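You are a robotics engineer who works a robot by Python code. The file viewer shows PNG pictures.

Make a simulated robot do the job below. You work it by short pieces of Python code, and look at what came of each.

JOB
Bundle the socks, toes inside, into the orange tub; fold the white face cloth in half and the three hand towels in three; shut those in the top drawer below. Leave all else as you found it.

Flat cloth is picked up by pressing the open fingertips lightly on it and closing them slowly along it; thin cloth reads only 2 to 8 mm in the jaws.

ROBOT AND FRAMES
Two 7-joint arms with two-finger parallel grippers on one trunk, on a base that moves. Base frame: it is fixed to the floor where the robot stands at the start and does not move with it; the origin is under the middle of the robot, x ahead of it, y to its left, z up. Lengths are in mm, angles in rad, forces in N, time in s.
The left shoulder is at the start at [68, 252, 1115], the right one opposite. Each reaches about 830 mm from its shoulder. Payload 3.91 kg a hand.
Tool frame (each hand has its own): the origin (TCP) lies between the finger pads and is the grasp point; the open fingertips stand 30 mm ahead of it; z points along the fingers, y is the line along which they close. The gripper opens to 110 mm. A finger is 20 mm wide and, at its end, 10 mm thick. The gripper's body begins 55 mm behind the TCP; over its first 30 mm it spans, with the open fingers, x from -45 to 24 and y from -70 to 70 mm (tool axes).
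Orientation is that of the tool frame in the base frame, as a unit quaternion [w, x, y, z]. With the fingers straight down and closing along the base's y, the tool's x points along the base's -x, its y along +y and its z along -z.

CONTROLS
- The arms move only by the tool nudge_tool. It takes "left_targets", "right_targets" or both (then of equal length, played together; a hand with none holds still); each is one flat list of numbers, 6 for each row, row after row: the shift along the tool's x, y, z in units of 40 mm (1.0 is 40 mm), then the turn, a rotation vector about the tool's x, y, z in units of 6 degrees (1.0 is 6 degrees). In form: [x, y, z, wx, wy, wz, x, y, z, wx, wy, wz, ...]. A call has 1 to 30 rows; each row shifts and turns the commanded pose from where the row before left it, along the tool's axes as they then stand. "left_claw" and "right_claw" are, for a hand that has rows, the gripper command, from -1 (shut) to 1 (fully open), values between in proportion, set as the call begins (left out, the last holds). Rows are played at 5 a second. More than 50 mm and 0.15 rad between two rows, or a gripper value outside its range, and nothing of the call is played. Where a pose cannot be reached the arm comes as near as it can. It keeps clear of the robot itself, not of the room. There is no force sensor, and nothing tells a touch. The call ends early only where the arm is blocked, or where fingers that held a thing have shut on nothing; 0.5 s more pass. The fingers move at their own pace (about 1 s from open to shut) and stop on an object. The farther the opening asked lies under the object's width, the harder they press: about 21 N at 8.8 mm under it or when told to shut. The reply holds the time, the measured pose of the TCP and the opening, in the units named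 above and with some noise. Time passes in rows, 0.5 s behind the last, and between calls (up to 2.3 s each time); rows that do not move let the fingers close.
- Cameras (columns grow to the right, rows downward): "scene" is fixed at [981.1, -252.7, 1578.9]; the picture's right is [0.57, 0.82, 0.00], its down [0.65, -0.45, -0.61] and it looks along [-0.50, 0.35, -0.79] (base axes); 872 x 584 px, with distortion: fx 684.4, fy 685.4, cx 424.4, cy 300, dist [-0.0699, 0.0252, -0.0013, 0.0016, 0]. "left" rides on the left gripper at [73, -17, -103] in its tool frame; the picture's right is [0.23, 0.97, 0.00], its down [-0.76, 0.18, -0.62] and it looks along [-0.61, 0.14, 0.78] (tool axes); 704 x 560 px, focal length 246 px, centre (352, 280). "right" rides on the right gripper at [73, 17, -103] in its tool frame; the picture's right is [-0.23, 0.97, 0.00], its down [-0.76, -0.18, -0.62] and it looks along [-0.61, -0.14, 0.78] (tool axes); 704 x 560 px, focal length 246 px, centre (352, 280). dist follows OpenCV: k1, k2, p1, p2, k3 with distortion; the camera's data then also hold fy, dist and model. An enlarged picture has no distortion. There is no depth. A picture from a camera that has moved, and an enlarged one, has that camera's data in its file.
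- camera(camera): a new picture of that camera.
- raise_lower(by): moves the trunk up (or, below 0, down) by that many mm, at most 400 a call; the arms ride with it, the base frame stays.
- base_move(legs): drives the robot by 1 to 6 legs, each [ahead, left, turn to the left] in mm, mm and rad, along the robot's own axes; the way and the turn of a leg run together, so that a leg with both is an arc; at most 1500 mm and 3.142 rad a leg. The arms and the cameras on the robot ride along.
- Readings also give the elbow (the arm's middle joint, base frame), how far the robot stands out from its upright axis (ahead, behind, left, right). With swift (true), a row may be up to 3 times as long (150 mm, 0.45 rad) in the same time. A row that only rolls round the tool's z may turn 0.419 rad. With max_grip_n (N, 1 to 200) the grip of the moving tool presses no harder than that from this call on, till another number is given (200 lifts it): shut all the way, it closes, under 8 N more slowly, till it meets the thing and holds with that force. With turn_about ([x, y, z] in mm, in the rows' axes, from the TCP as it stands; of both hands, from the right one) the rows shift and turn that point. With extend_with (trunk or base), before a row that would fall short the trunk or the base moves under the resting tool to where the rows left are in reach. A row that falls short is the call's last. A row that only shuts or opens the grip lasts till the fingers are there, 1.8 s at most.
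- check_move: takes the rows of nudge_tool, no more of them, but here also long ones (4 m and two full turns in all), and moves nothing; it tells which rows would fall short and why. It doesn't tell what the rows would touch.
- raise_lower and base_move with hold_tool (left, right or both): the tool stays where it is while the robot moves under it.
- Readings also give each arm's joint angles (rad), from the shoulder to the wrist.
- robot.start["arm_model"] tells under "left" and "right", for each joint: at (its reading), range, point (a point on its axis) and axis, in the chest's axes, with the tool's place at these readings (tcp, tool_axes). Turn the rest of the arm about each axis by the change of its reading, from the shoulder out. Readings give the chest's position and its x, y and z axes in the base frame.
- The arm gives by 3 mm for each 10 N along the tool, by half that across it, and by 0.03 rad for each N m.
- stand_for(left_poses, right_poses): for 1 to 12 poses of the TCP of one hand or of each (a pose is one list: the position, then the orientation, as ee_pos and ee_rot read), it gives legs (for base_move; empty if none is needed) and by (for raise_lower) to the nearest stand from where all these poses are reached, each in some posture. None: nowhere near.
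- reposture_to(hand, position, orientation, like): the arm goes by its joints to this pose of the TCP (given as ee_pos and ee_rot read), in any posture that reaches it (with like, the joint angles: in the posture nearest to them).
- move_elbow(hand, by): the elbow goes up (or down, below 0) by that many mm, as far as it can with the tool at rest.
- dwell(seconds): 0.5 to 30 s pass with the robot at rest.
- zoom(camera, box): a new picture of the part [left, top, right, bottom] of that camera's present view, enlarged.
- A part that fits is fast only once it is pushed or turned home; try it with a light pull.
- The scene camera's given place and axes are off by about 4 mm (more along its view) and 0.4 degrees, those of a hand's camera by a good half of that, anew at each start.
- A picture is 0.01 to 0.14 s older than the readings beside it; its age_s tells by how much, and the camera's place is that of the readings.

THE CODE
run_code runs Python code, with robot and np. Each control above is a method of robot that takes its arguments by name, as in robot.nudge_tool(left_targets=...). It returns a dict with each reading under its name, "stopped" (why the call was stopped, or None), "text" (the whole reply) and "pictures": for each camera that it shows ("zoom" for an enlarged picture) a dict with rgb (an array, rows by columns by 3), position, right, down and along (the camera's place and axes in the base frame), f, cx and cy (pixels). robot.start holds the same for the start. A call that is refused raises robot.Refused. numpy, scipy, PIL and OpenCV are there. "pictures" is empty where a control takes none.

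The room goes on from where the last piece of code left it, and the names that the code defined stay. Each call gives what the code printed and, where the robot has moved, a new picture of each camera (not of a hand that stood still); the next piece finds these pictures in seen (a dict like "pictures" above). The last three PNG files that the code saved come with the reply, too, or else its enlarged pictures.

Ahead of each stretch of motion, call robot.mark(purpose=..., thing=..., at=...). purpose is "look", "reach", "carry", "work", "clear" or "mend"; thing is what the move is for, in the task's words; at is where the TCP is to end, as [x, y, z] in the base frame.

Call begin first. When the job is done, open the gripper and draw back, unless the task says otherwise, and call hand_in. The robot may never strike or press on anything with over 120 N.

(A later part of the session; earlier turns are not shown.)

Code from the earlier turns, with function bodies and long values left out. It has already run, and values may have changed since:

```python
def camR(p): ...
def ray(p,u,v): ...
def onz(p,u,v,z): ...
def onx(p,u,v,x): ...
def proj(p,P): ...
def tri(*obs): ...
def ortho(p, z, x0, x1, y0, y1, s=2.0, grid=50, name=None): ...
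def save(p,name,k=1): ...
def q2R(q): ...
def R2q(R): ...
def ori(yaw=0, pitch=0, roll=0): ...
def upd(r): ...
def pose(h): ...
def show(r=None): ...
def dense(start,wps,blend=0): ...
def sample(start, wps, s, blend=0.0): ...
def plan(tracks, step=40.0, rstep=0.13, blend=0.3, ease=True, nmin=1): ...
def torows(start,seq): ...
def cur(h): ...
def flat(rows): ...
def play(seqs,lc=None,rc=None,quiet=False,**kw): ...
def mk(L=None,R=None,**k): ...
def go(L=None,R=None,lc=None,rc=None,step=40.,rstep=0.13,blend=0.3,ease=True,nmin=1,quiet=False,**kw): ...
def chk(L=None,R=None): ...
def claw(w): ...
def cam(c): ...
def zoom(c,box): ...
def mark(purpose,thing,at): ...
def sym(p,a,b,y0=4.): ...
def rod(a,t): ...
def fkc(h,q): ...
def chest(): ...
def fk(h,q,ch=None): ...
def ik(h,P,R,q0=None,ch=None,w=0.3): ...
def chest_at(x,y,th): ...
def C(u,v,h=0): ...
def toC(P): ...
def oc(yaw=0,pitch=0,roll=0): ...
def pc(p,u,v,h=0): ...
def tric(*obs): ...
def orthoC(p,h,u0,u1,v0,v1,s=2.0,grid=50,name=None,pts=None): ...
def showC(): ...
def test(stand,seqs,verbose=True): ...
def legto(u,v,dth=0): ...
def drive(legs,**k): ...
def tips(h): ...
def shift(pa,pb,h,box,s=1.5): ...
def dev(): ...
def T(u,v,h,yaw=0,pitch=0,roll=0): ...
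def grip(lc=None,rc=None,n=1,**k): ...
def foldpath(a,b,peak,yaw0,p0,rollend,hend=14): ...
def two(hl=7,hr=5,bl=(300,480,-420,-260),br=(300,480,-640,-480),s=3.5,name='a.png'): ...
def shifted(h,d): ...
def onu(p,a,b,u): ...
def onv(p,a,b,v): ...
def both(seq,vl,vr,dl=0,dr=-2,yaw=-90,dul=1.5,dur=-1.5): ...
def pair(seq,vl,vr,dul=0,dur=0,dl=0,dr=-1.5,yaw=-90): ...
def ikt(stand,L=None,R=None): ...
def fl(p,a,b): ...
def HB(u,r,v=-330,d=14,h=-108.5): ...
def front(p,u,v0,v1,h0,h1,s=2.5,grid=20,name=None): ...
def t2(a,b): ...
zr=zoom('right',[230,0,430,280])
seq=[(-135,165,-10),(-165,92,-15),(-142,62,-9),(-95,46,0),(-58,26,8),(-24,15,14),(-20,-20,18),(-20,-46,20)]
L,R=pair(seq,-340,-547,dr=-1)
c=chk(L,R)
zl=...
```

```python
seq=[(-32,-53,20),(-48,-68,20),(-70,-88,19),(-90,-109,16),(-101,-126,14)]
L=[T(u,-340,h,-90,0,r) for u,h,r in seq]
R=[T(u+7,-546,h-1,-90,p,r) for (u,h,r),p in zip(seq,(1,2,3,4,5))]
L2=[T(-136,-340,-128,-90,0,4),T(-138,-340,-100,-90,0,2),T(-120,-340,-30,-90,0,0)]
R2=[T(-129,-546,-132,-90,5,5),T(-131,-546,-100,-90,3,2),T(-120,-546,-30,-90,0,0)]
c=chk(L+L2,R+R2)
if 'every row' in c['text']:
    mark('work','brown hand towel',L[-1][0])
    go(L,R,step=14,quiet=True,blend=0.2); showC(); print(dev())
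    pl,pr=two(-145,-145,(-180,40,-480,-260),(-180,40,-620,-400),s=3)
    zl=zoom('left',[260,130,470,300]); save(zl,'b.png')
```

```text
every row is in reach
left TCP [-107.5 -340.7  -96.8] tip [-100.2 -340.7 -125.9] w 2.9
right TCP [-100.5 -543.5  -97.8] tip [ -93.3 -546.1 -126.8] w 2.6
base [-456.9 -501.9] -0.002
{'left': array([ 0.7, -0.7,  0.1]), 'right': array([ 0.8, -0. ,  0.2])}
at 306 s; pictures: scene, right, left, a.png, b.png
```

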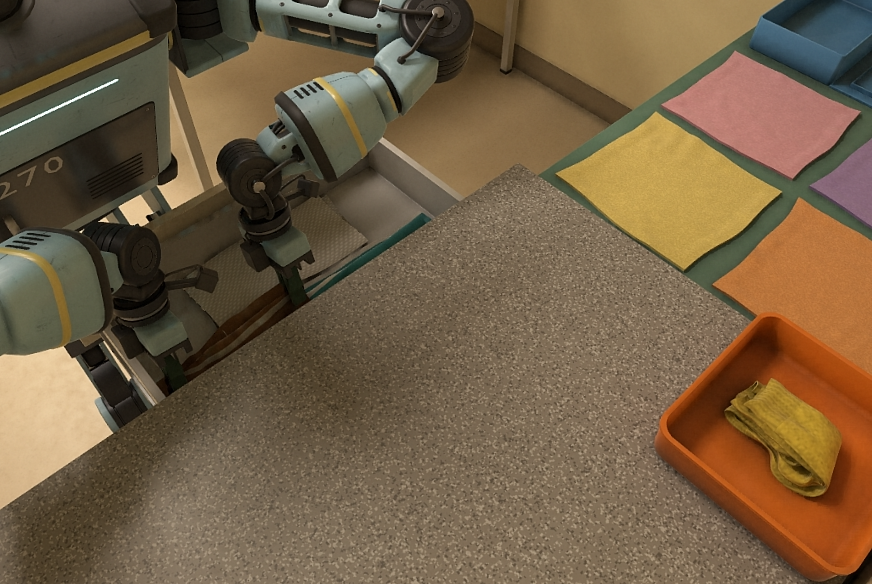

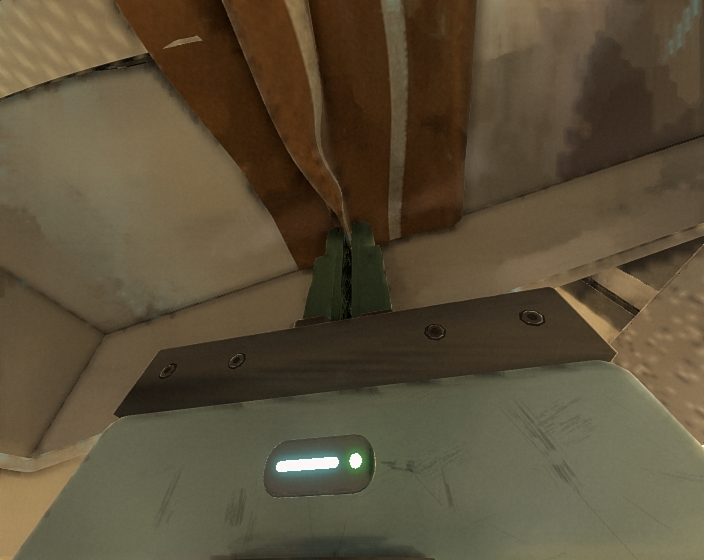

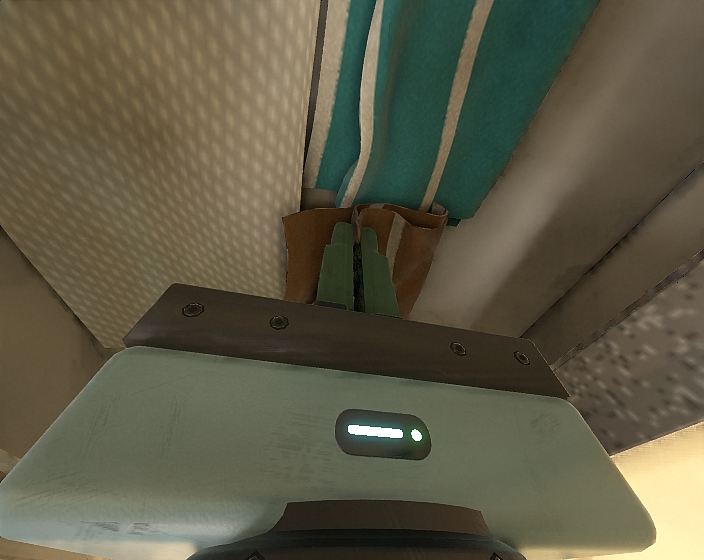

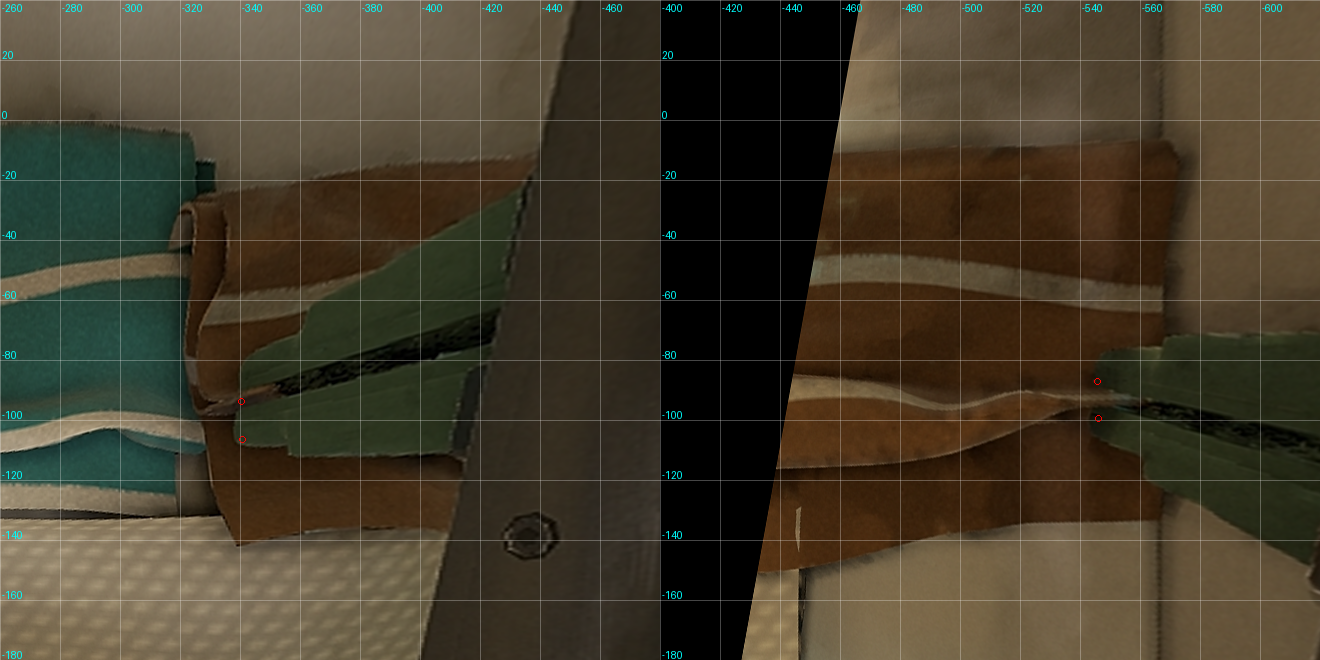

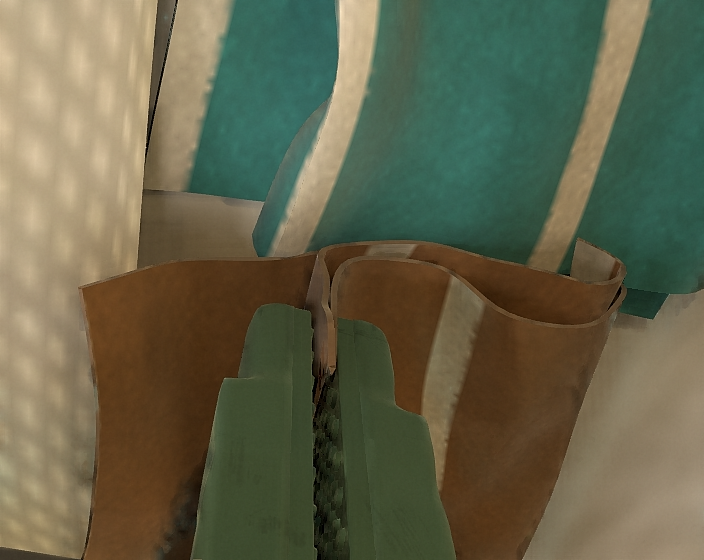

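```python
mark('clear','brown hand towel',L2[-1][0])
grip(lc=claw(22),rc=claw(22),max_grip_n=200)
L2=[T(-140,-341,-125,-90,0,4),T(-142,-341,-100,-90,0,2),T(-120,-341,-30,-90,0,0)]
R2=[T(-134,-546,-133,-90,5,5),T(-136,-546,-100,-90,3,2),T(-120,-546,-30,-90,0,0)]
go(L2,R2,step=16,quiet=True,blend=0.2); showC()
pl,pr=two(-145,-145,(-180,40,-480,-260),(-180,40,-620,-400),s=3)
zs=zoom('scene',[150,250,350,410]); save(zs,'b.png')
```

```text
grip 22.0 21.8 None 306.3
left TCP [-119.7 -341.3   -0.6] tip [-119.6 -341.4  -30.6] w 22.0
right TCP [-1.192e+02 -5.463e+02  1.000e-01] tip [-119.  -546.4  -29.9] w 21.8
base [-456.9 -501.9] -0.002
at 309 s; pictures: scene, right, left, a.png, b.png
```

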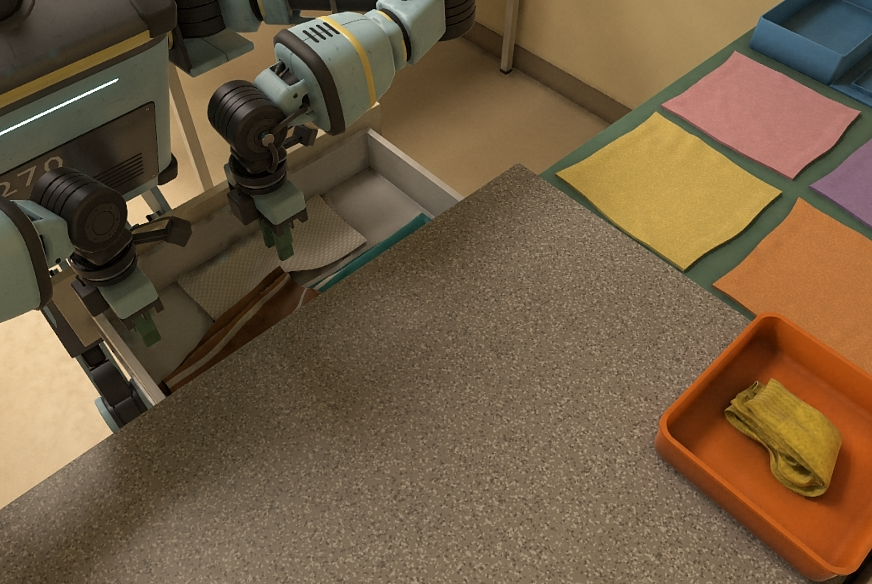

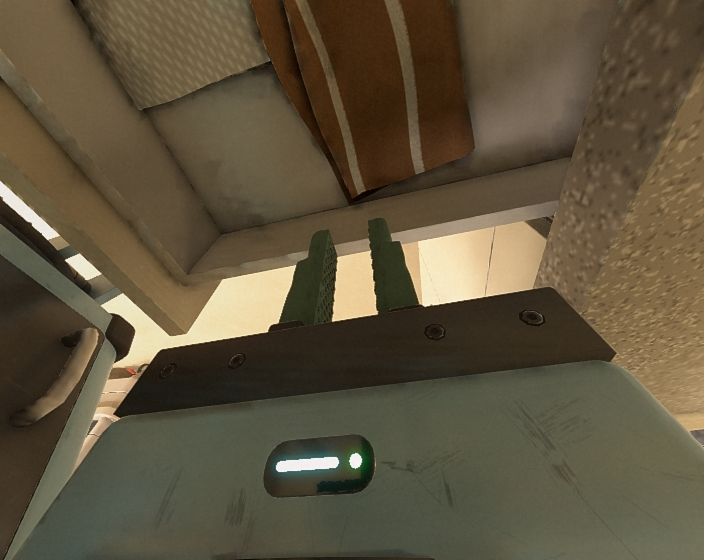

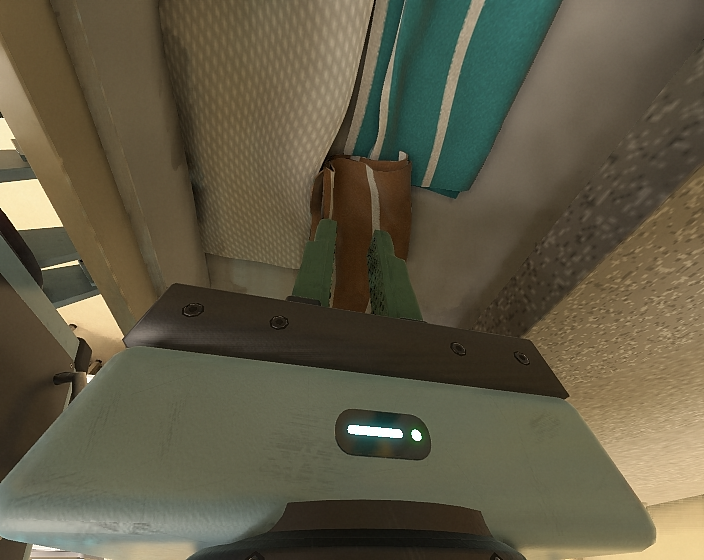

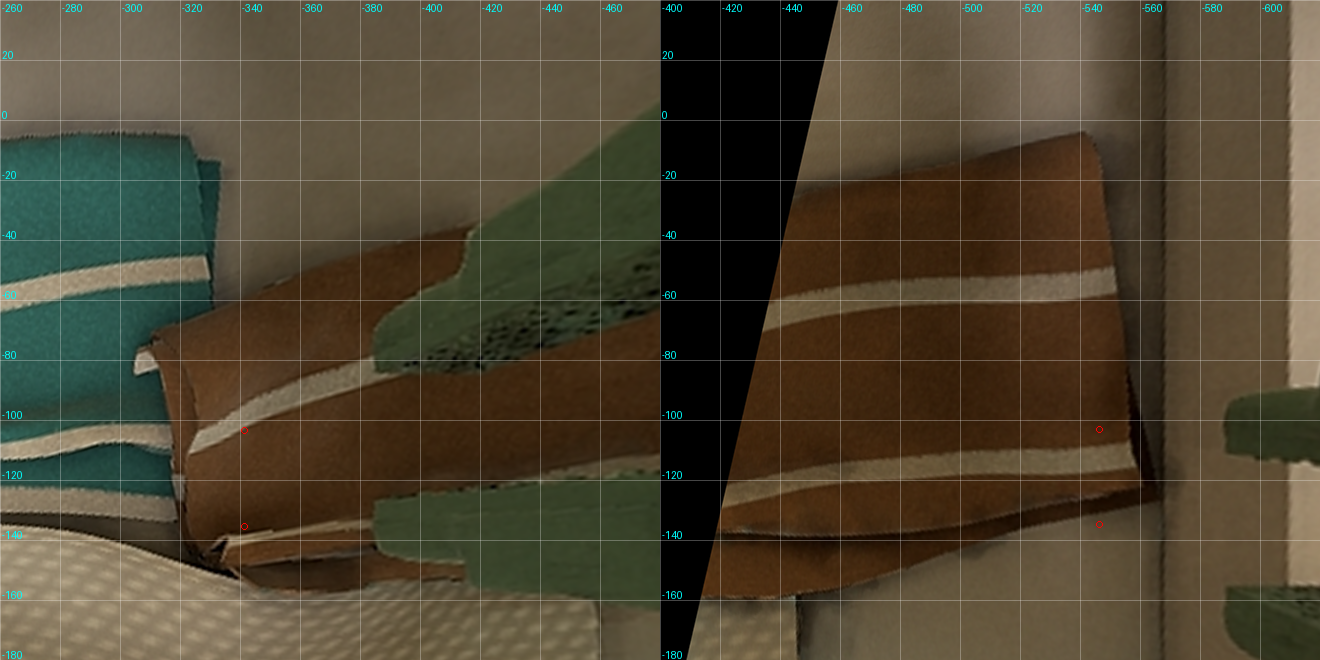

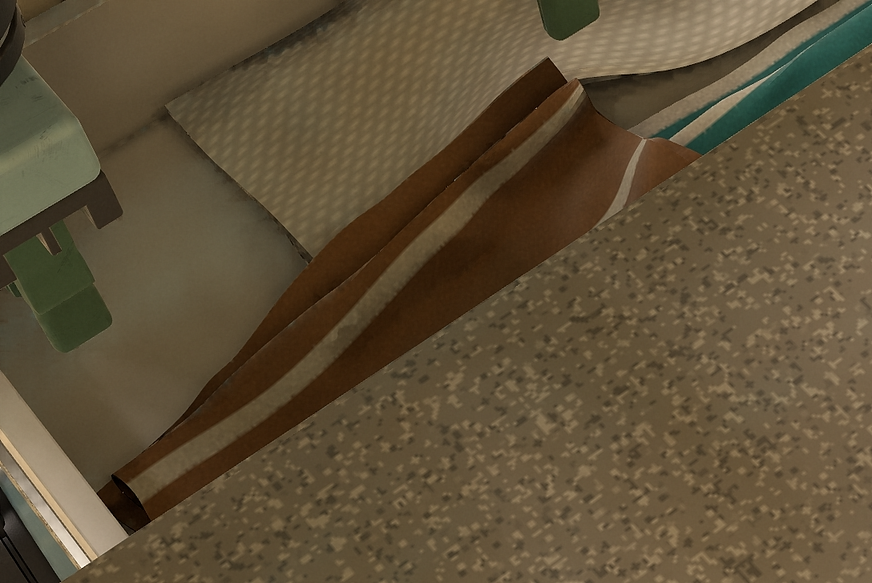

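```python
mark('mend','brown hand towel',T(-66,-366,-143,-90,0,14)[0])
go(L=[T(-114,-358,-110,-90,0,8),T(-115,-358,-139,-90,0,8)],lc=claw(0),step=22,quiet=True); d0=dev()['left']; print(d0)
h=-139
while h>-149:
    h-=3; go(L=[T(-115,-358,h,-90,0,8)],quiet=True); d=dev()['left']; print(h,d)
    if d[2]>0.8: break
hh=h+d[2]-1.3; print(hh)
go(L=[T(-64,-368,hh+1,-90,0,15)],step=9,quiet=True); print(dev())
pl,pr=two(-145,-145,(-180,40,-480,-260),(-180,40,-620,-400),s=3)
zs=zoom('scene',[150,250,350,410]); save(zs,'b.png')
```

```text
[ 0.8 -0.9 -0. ]
-142 [ 0.8 -0.7 -0.2]
-145 [ 0.6 -0.9  0.4]
-148 [ 0.4 -0.8  2.9]
-146.4
{'left': array([-0.1, -0.9,  1.9]), 'right': array([ 0.4, -0.4, -0.1])}
at 314 s; pictures: scene, left, a.png, b.png
```

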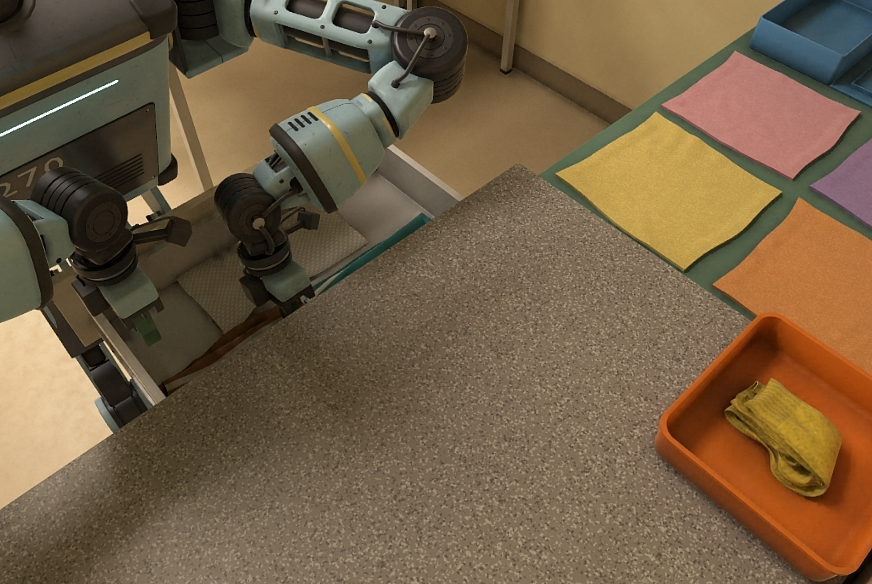

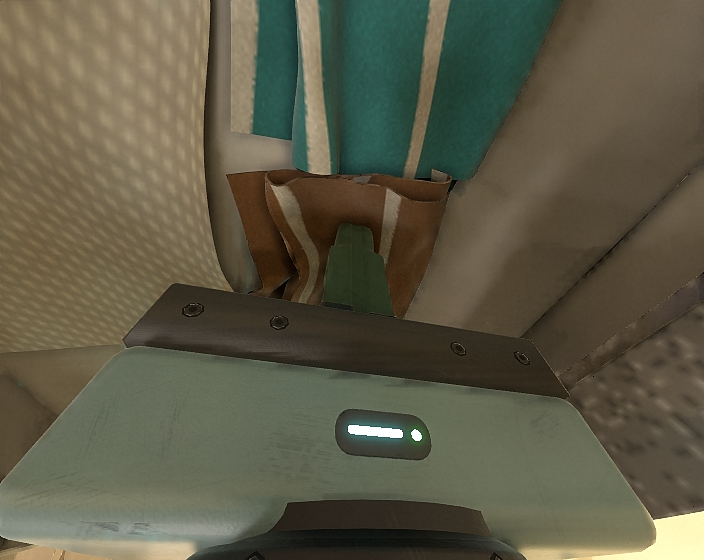

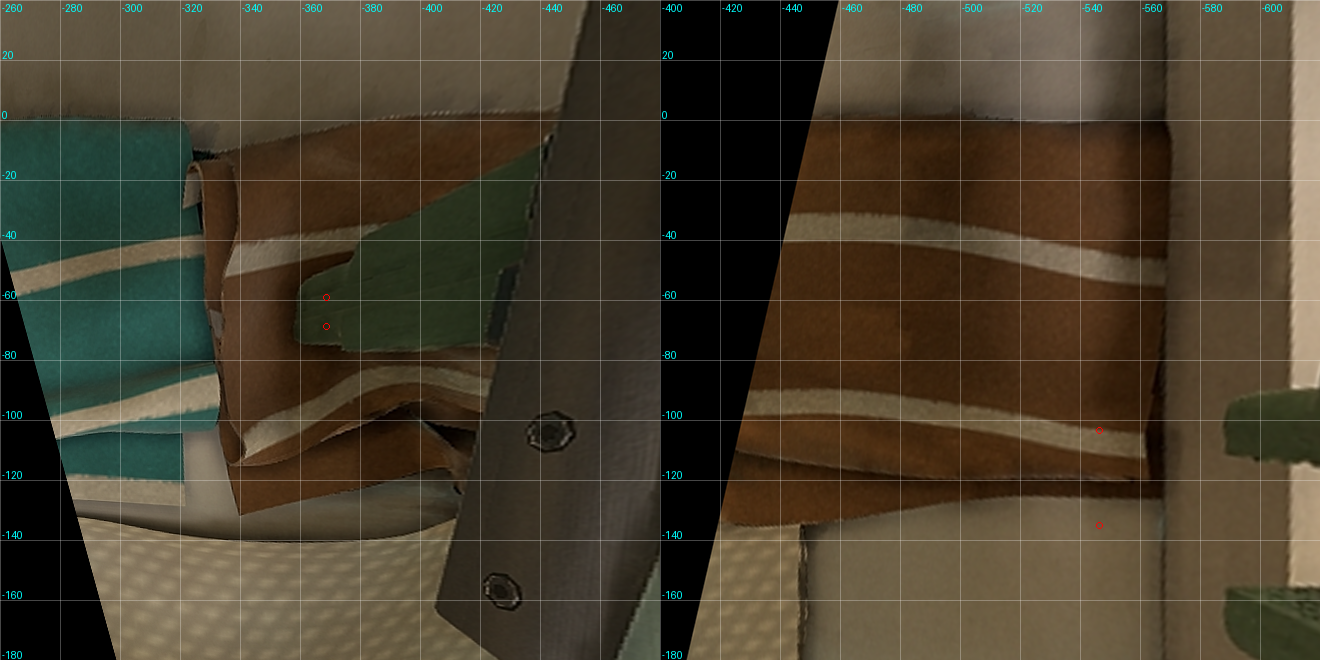

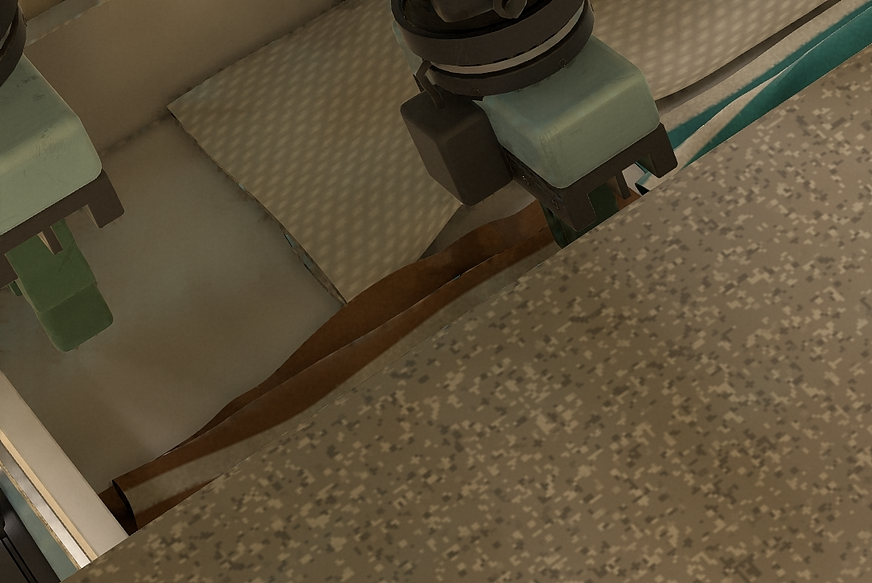

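```python
mark('clear','brown hand towel',T(-110,-352,-50,-90,0,2)[0])
go(L=[T(-72,-366,-118,-90,0,13),T(-110,-352,-50,-90,0,2)],step=25,quiet=True)
zl=zoom('left',[250,0,520,290]); save(zl,'a.png',1.3)
zs=zoom('scene',[150,200,450,410]); save(zs,'b.png',1.3)
zr=zoom('right',[220,0,500,230]); save(zr,'c.png',1.0)
```

```text
at 316 s; pictures: scene, left, a.png, b.png, c.png
```

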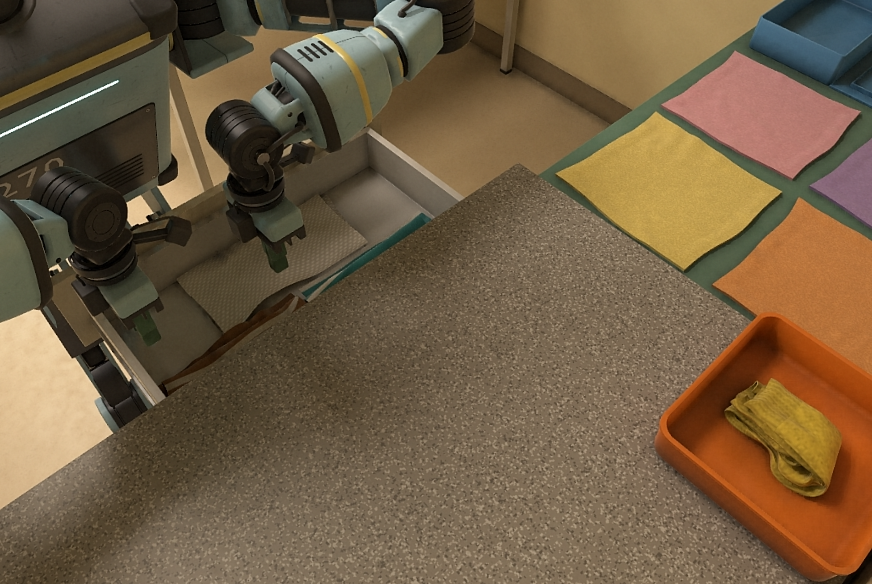

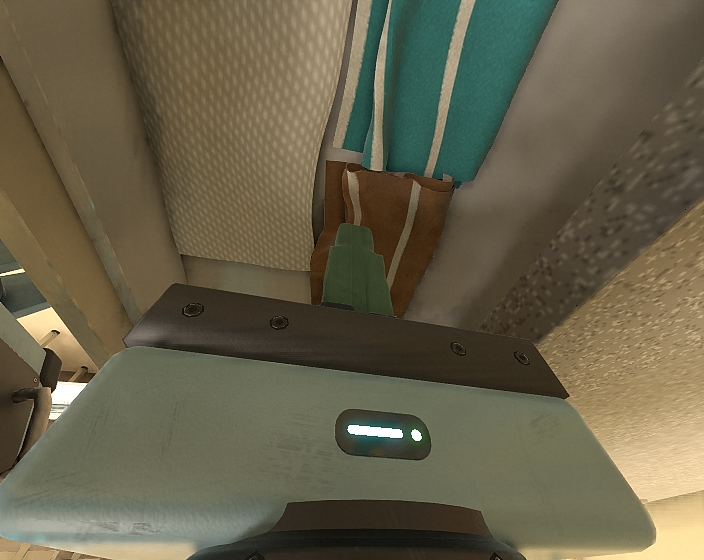

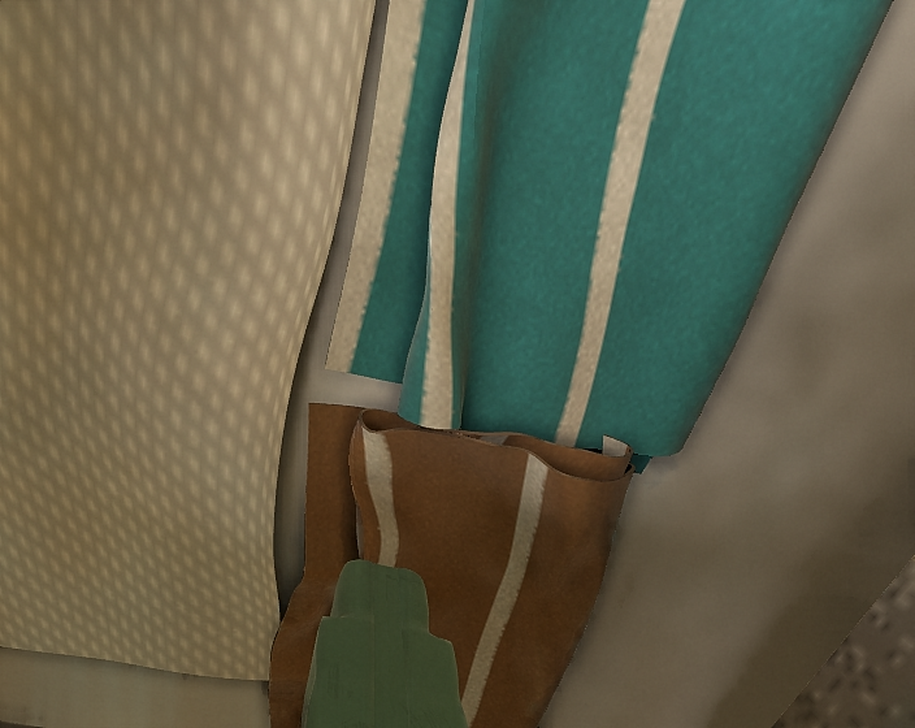

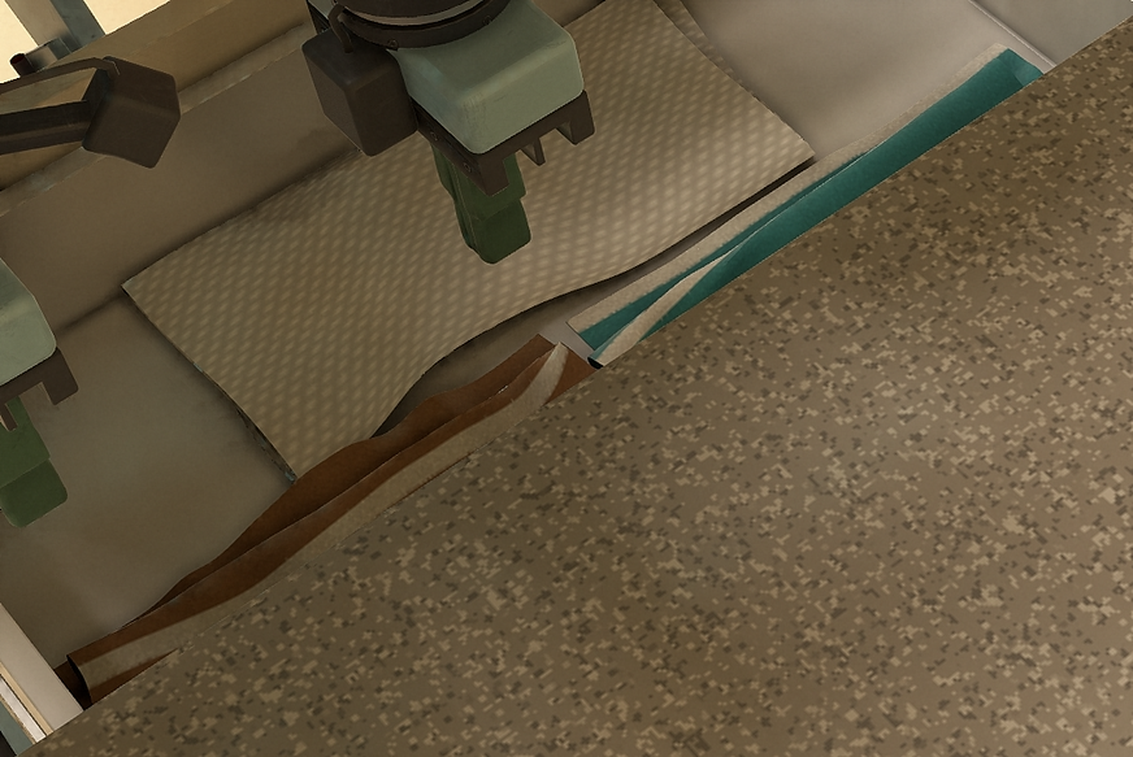

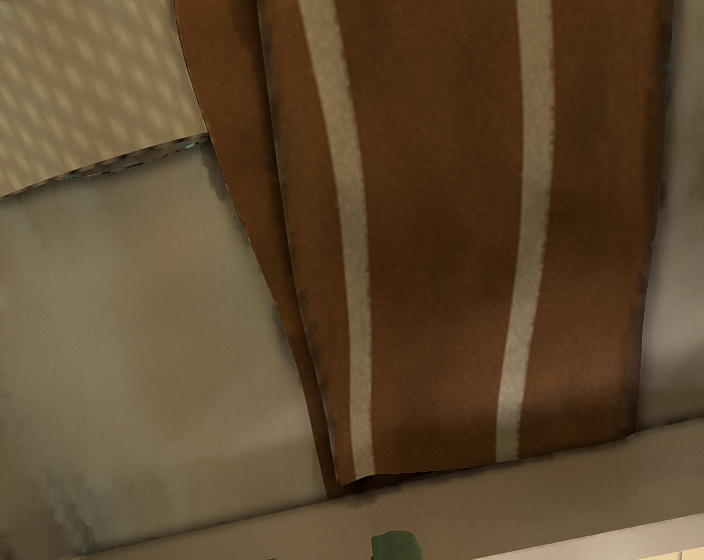

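```python
m=1.3
print('teal fold',tric((zl,422/m,426/m),(zs,598/m,353/m)),tric((zl,450/m,430/m),(zs,606/m,364/m)))
print('teal C corner',tric((zl,326/m,367/m),(zs,566/m,322/m)))
print('brown fold',tric((zl,366/m,430/m),(zs,557/m,345/m)))
print('brown C corner',tric((zl,309/m,403/m),(zs,541/m,335/m)))
```

```text
teal fold (array([ -97.5, -329.7, -128.5]), [0.8, 0.8]) (array([ -89.2, -329.9, -127.6]), [2.2, 2.2])
teal C corner (array([-131.1, -323.5, -144.6]), [1.6, 1.6])
brown fold (array([-115.1, -337.1, -133.6]), [2.0, 2.0])
brown C corner (array([-134.4, -335.4, -146.5]), [0.9, 0.9])
at 316 s; pictures: none, as the robot has not moved
```

```python
L=[T(-95,-360,45,-90,0,0),T(95,-412,165,-90,0,5)]
R=[T(-95,-560,50,-90,0,0),T(95,-645,165,-90,0,5)]
c=chk(L,R)
if 'every row' in c['text']:
    mark('reach','blue hand towel',C(170,-1600,195))
    go(L,R,lc=claw(60),rc=claw(60),quiet=True)
    l1=legto(-450,-950); l2=legto(-385,-1530); l2=[l2[0]-l1[0],l2[1]-l1[1],0]
    drive([l1,l2])
    pl=cam('left'); pr=cam('right')
    orthoC(pr,10,0,600,-1950,-1350,s=1.6,grid=50,name='a.png');
```

```text
every row is in reach
None
left TCP [  161.5 -1458.5   195.1] tip [  164.  -1458.6   165.2] w 60.1
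right TCP [  159.3 -1692.1   195. ] tip [  161.9 -1692.1   165.1] w 59.6
base [ -386.2 -1542.9] -0.012
[304.5, -1281.7, 1124.9] [600.0, 300.0, 410.0, 460.0]
at 328 s; pictures: scene, right, left, a.png
```

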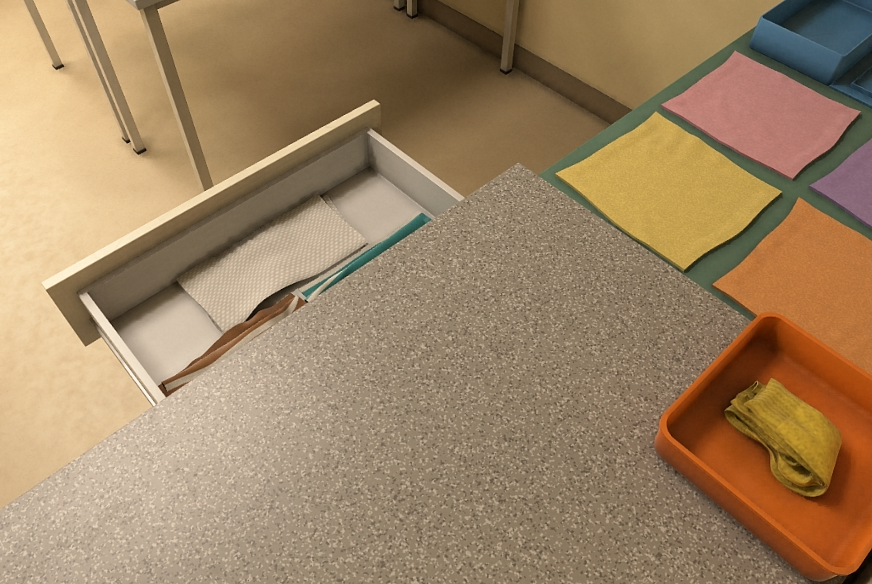

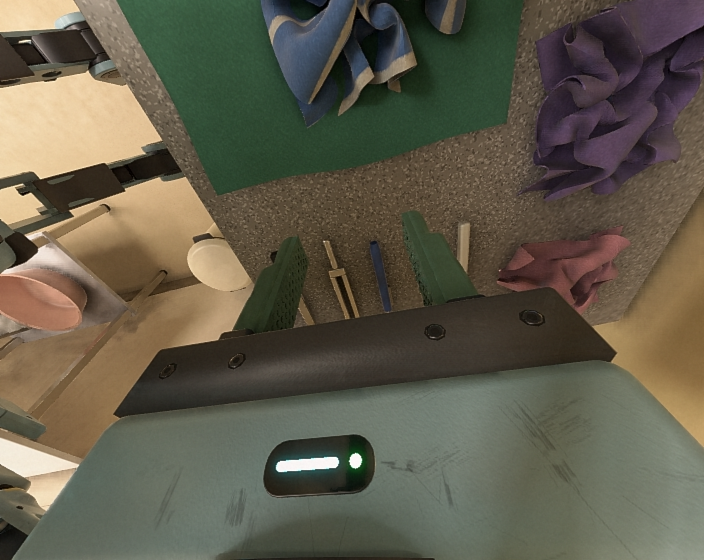

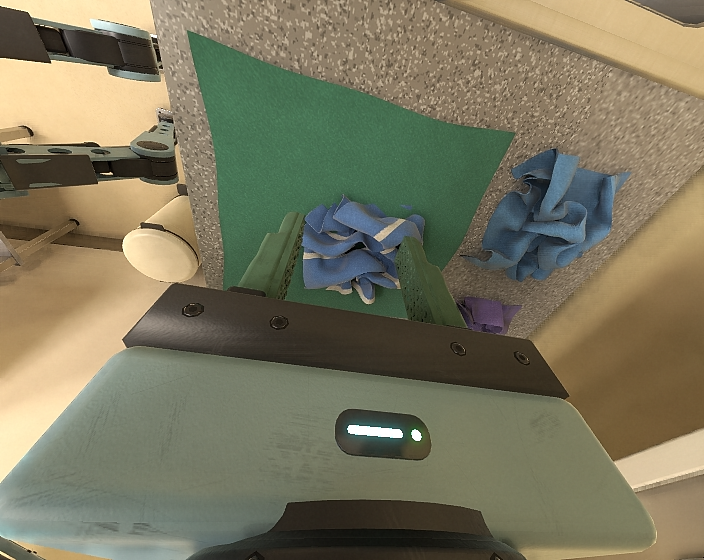

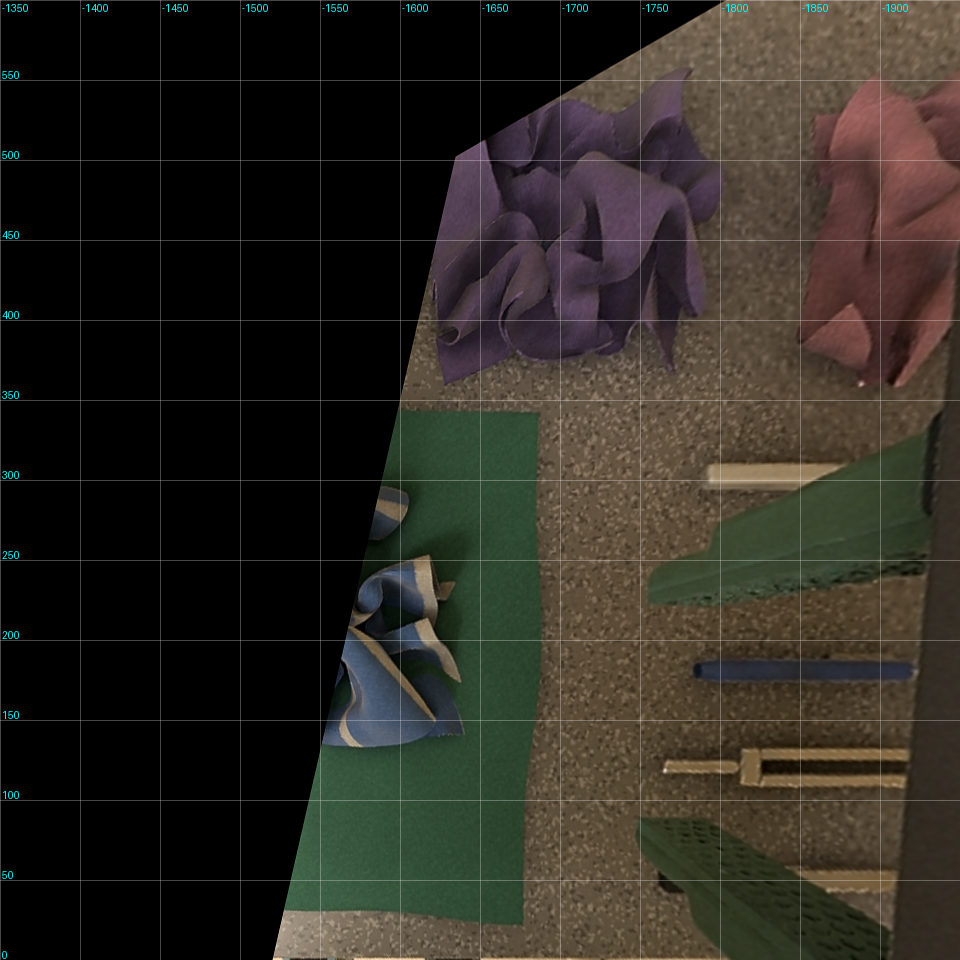

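```python
zl=zoom('left',[280,180,450,315]); save(zl,'a.png',1.6)
zr=zoom('right',[250,0,480,150]); save(zr,'b.png',1.6)
orthoC(pl,3,0,400,-1700,-1330,s=2.4,grid=20,name='c.png');
print('green corners',pc(pl,188,31,3),pc(pl,516,132,3),pc(pr,218,195,3),pc(pr,507,124,3))
```

```text
green corners [   23.17272466 -1381.65543328     3.        ] [  344.72844818 -1387.50959401     3.        ] [   19.11076181 -1678.48421759     3.        ] [  347.60471704 -1690.08982466     3.        ]
at 328 s; pictures: a.png, b.png, c.png
```

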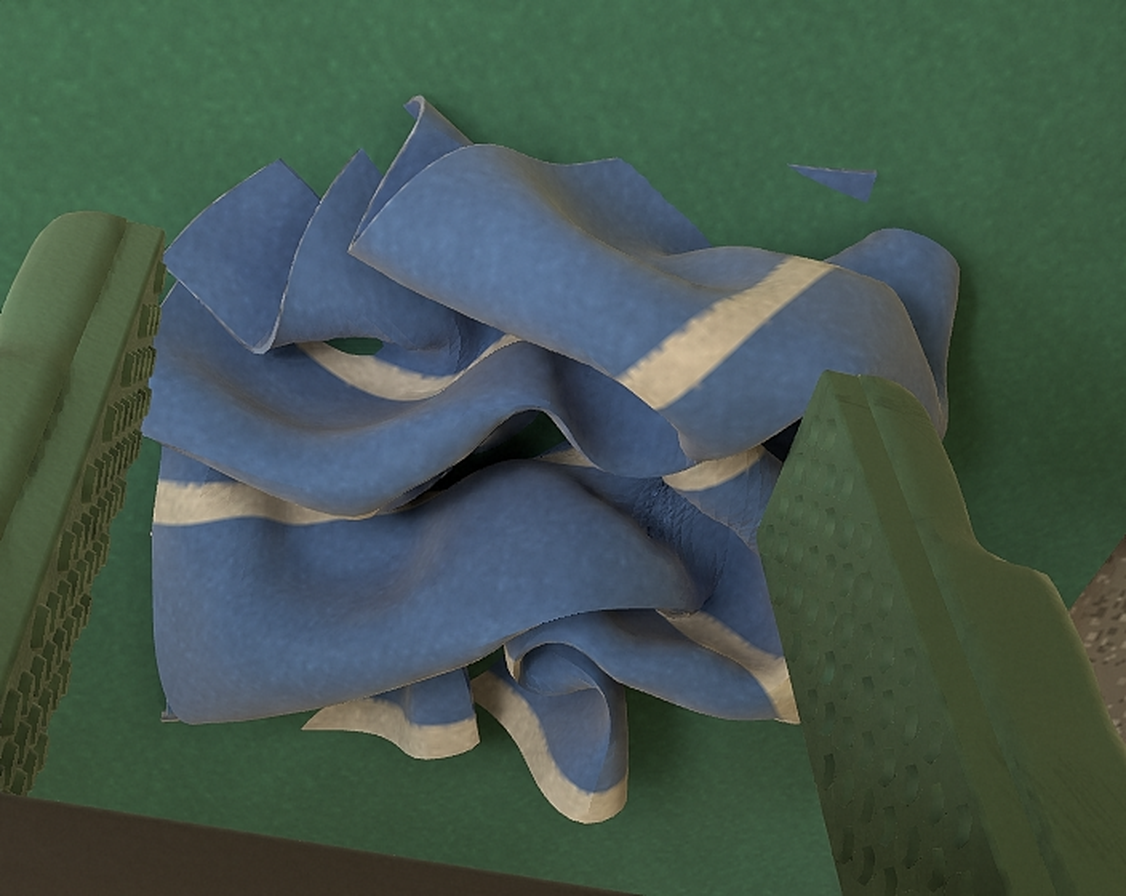

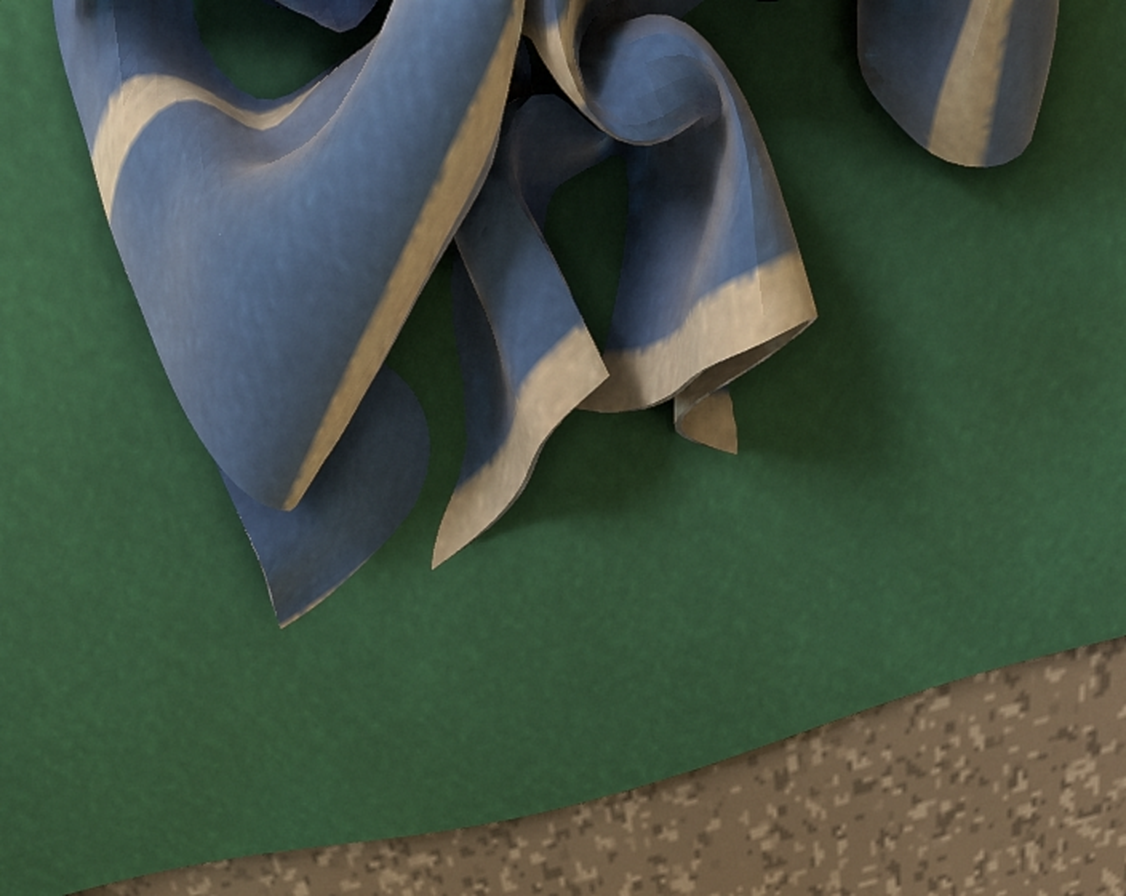

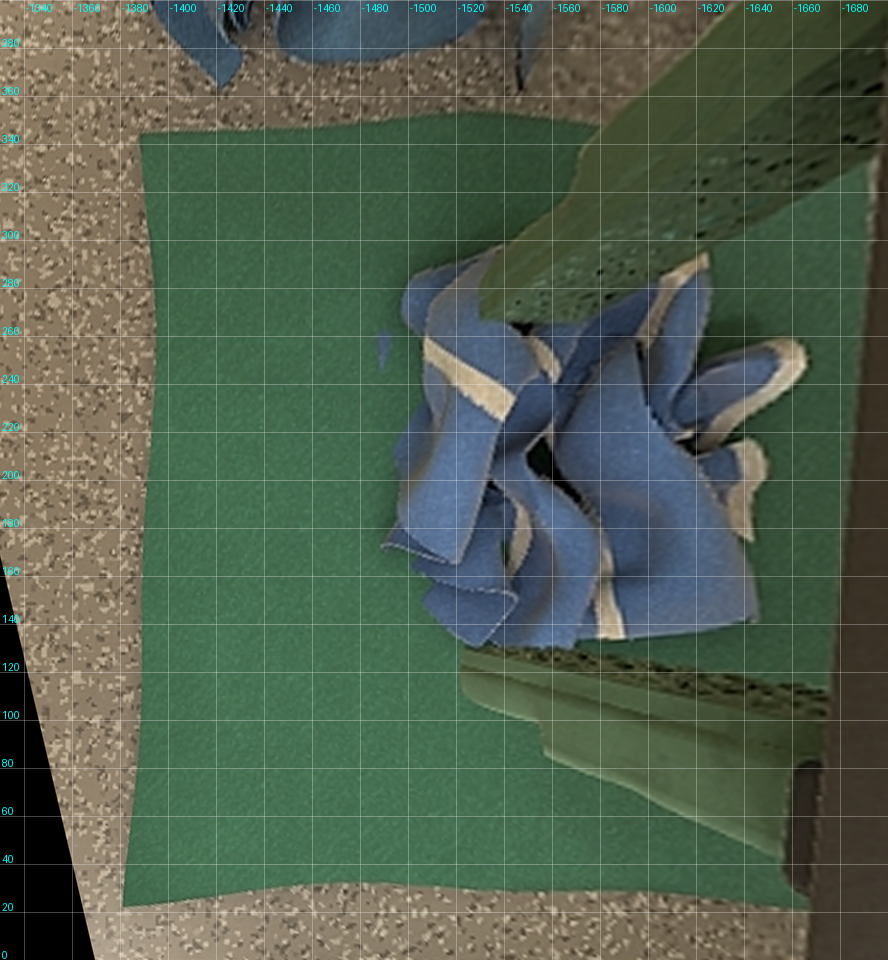

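```python
zl0,zr0=zl,zr
k=1.6
def t3(a,b): return tric((zl0,a[0]/k,a[1]/k),(zr0,b[0]/k,b[1]/k))
print('H1',t3((302,728),(433,569)),'ridgeA',t3((478,745),(608,375)),'ridgeB',t3((590,822),(815,318)),'tip',t3((175,718),(290,508)))
L=[T(135,-1500,85,-90,0,0)]
mark('reach','blue hand towel',L[-1][0])
go(L=L,lc=claw(80),quiet=True); showC()
zl=zoom('left',[270,140,520,340]); save(zl,'a.png',1.6)
```

```text
H1 (array([  174. , -1638.9,     9.6]), [0.0, 0.0]) ridgeA (array([  210.1, -1617.8,    32.8]), [0.3, 0.3]) ridgeB (array([  236.8, -1619.1,    52.8]), [3.6, 3.6]) tip (array([  147.6, -1622.7,    28.4]), [3.5, 3.5])
left TCP [  135.2 -1500.7   114.2] tip [  135.  -1500.6    84.2] w 80.1
right TCP [  159.9 -1692.1   194.8] tip [  162.5 -1692.    164.9] w 59.6
base [ -386.2 -1543.1] -0.012
at 330 s; pictures: scene, left, a.png
```

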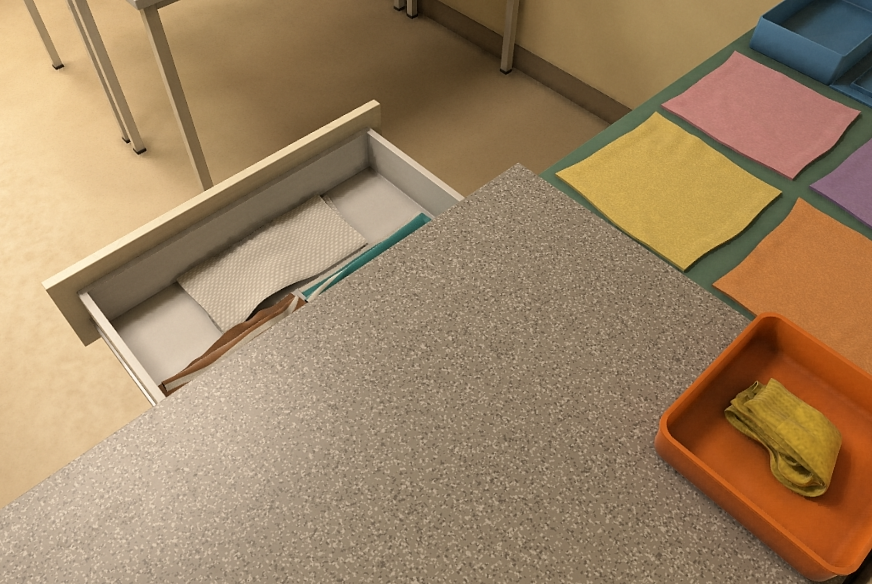

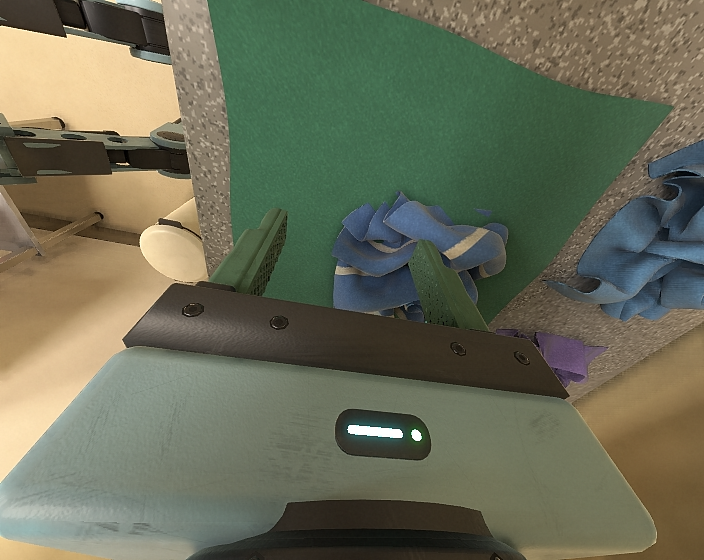

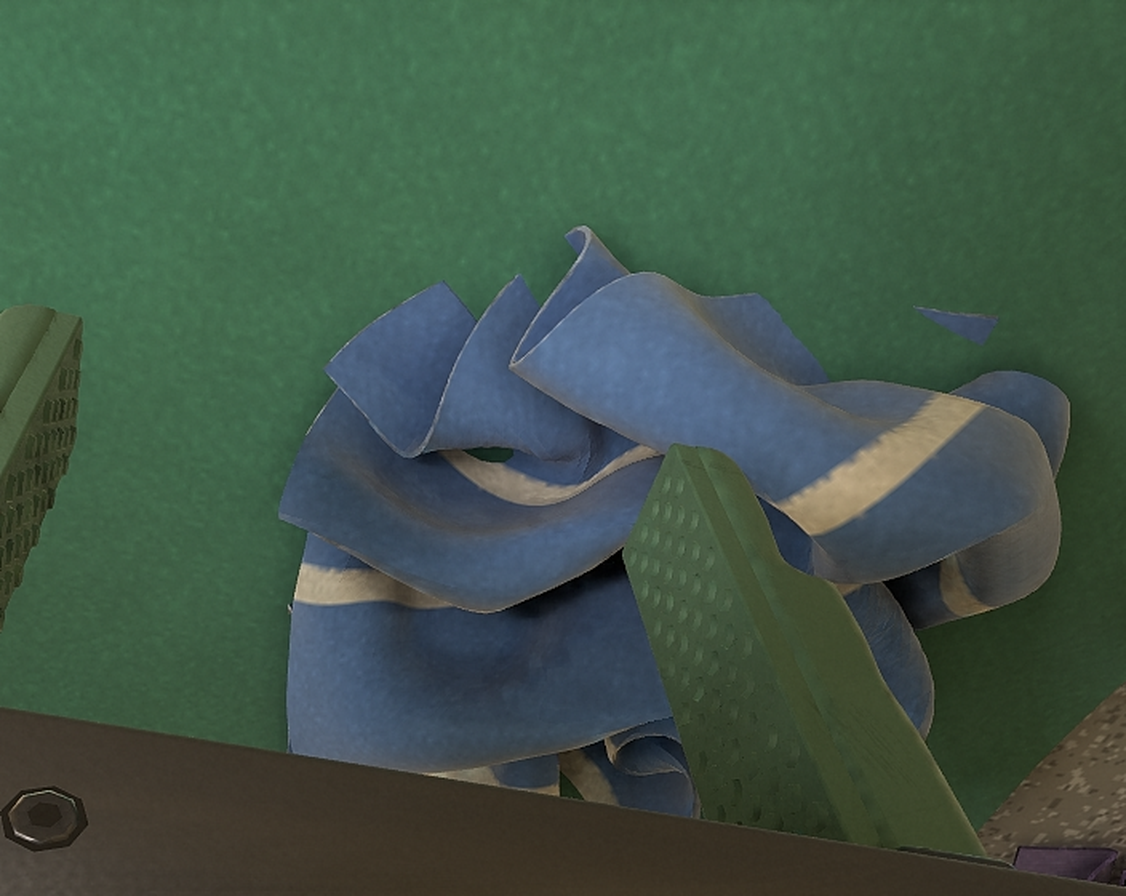

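```python
def t4(a,b): return tric((zl0,a[0]/k,a[1]/k),(zl,b[0]/k,b[1]/k))
for n,a,b in [('P2?',(163,258),(325,370)),('low1',(279,159),(443,281)),('ridge1',(262,351),(412,456)),('low2',(361,149),(518,275)),('low3',(418,97),(583,227)),('ridge2',(350,250),(511,367)),('low4',(620,159),(757,294)),('tri',(876,172),(997,318)),('side',(143,432),(279,516)),('s4',(155,523),(295,600)),('s5a',(789,257),(935,392)),('s5b',(657,408),(818,535))]:
    print(n,t4(a,b))
```

```text
P2? (array([  130.8, -1529. ,     2.7]), [0.3, 0.3])
low1 (array([  149.4, -1503.7,     6.9]), [0.5, 0.5])
ridge1 (array([  151.2, -1537.1,    17.5]), [0.6, 0.6])
low2 (array([  164.1, -1500.5,     3.3]), [0.6, 0.6])
low3 (array([  171.8, -1486.9,     9.6]), [0.5, 0.5])
ridge2 (array([  163.2, -1509.8,    26.3]), [0.6, 0.6])
low4 (array([  212.6, -1494. ,     1.7]), [0.7, 0.7])
tri (array([  262.2, -1487.4,     1.8]), [0.6, 0.6])
side (array([  129.8, -1598.5,   -45.7]), [0.4, 0.4])
s4 (array([  135.4, -1589.3,     4.1]), [0.6, 0.6])
s5a (array([  240.1, -1495.1,    30.6]), [0.8, 0.8])
s5b (array([  215.5, -1513. ,    60.1]), [0.7, 0.7])
at 330 s; pictures: none, as the robot has not moved
```

```python
L=[T(60,-1400,130,-90,10,0)]
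R=[T(205,-1612,72,-80,0,0)]
c=chk(L,R)
if 'every row' in c['text']:
    mark('reach','blue hand towel',R[-1][0])
    go(L,R,lc=claw(50),rc=claw(28),quiet=True); showC()
    zr=zoom('right',[240,90,480,280]); save(zr,'a.png',1.6)
    save(cam('right'),'b.png',1.5)
```

```text
every row is in reach
left TCP [   60.  -1395.    159.6] tip [   60.2 -1400.2   130.1] w 50.2
right TCP [  204.7 -1611.6   101.4] tip [  204.5 -1611.5    71.4] w 27.7
base [ -386.2 -1543.1] -0.012
at 331 s; pictures: scene, right, left, a.png, b.png
```

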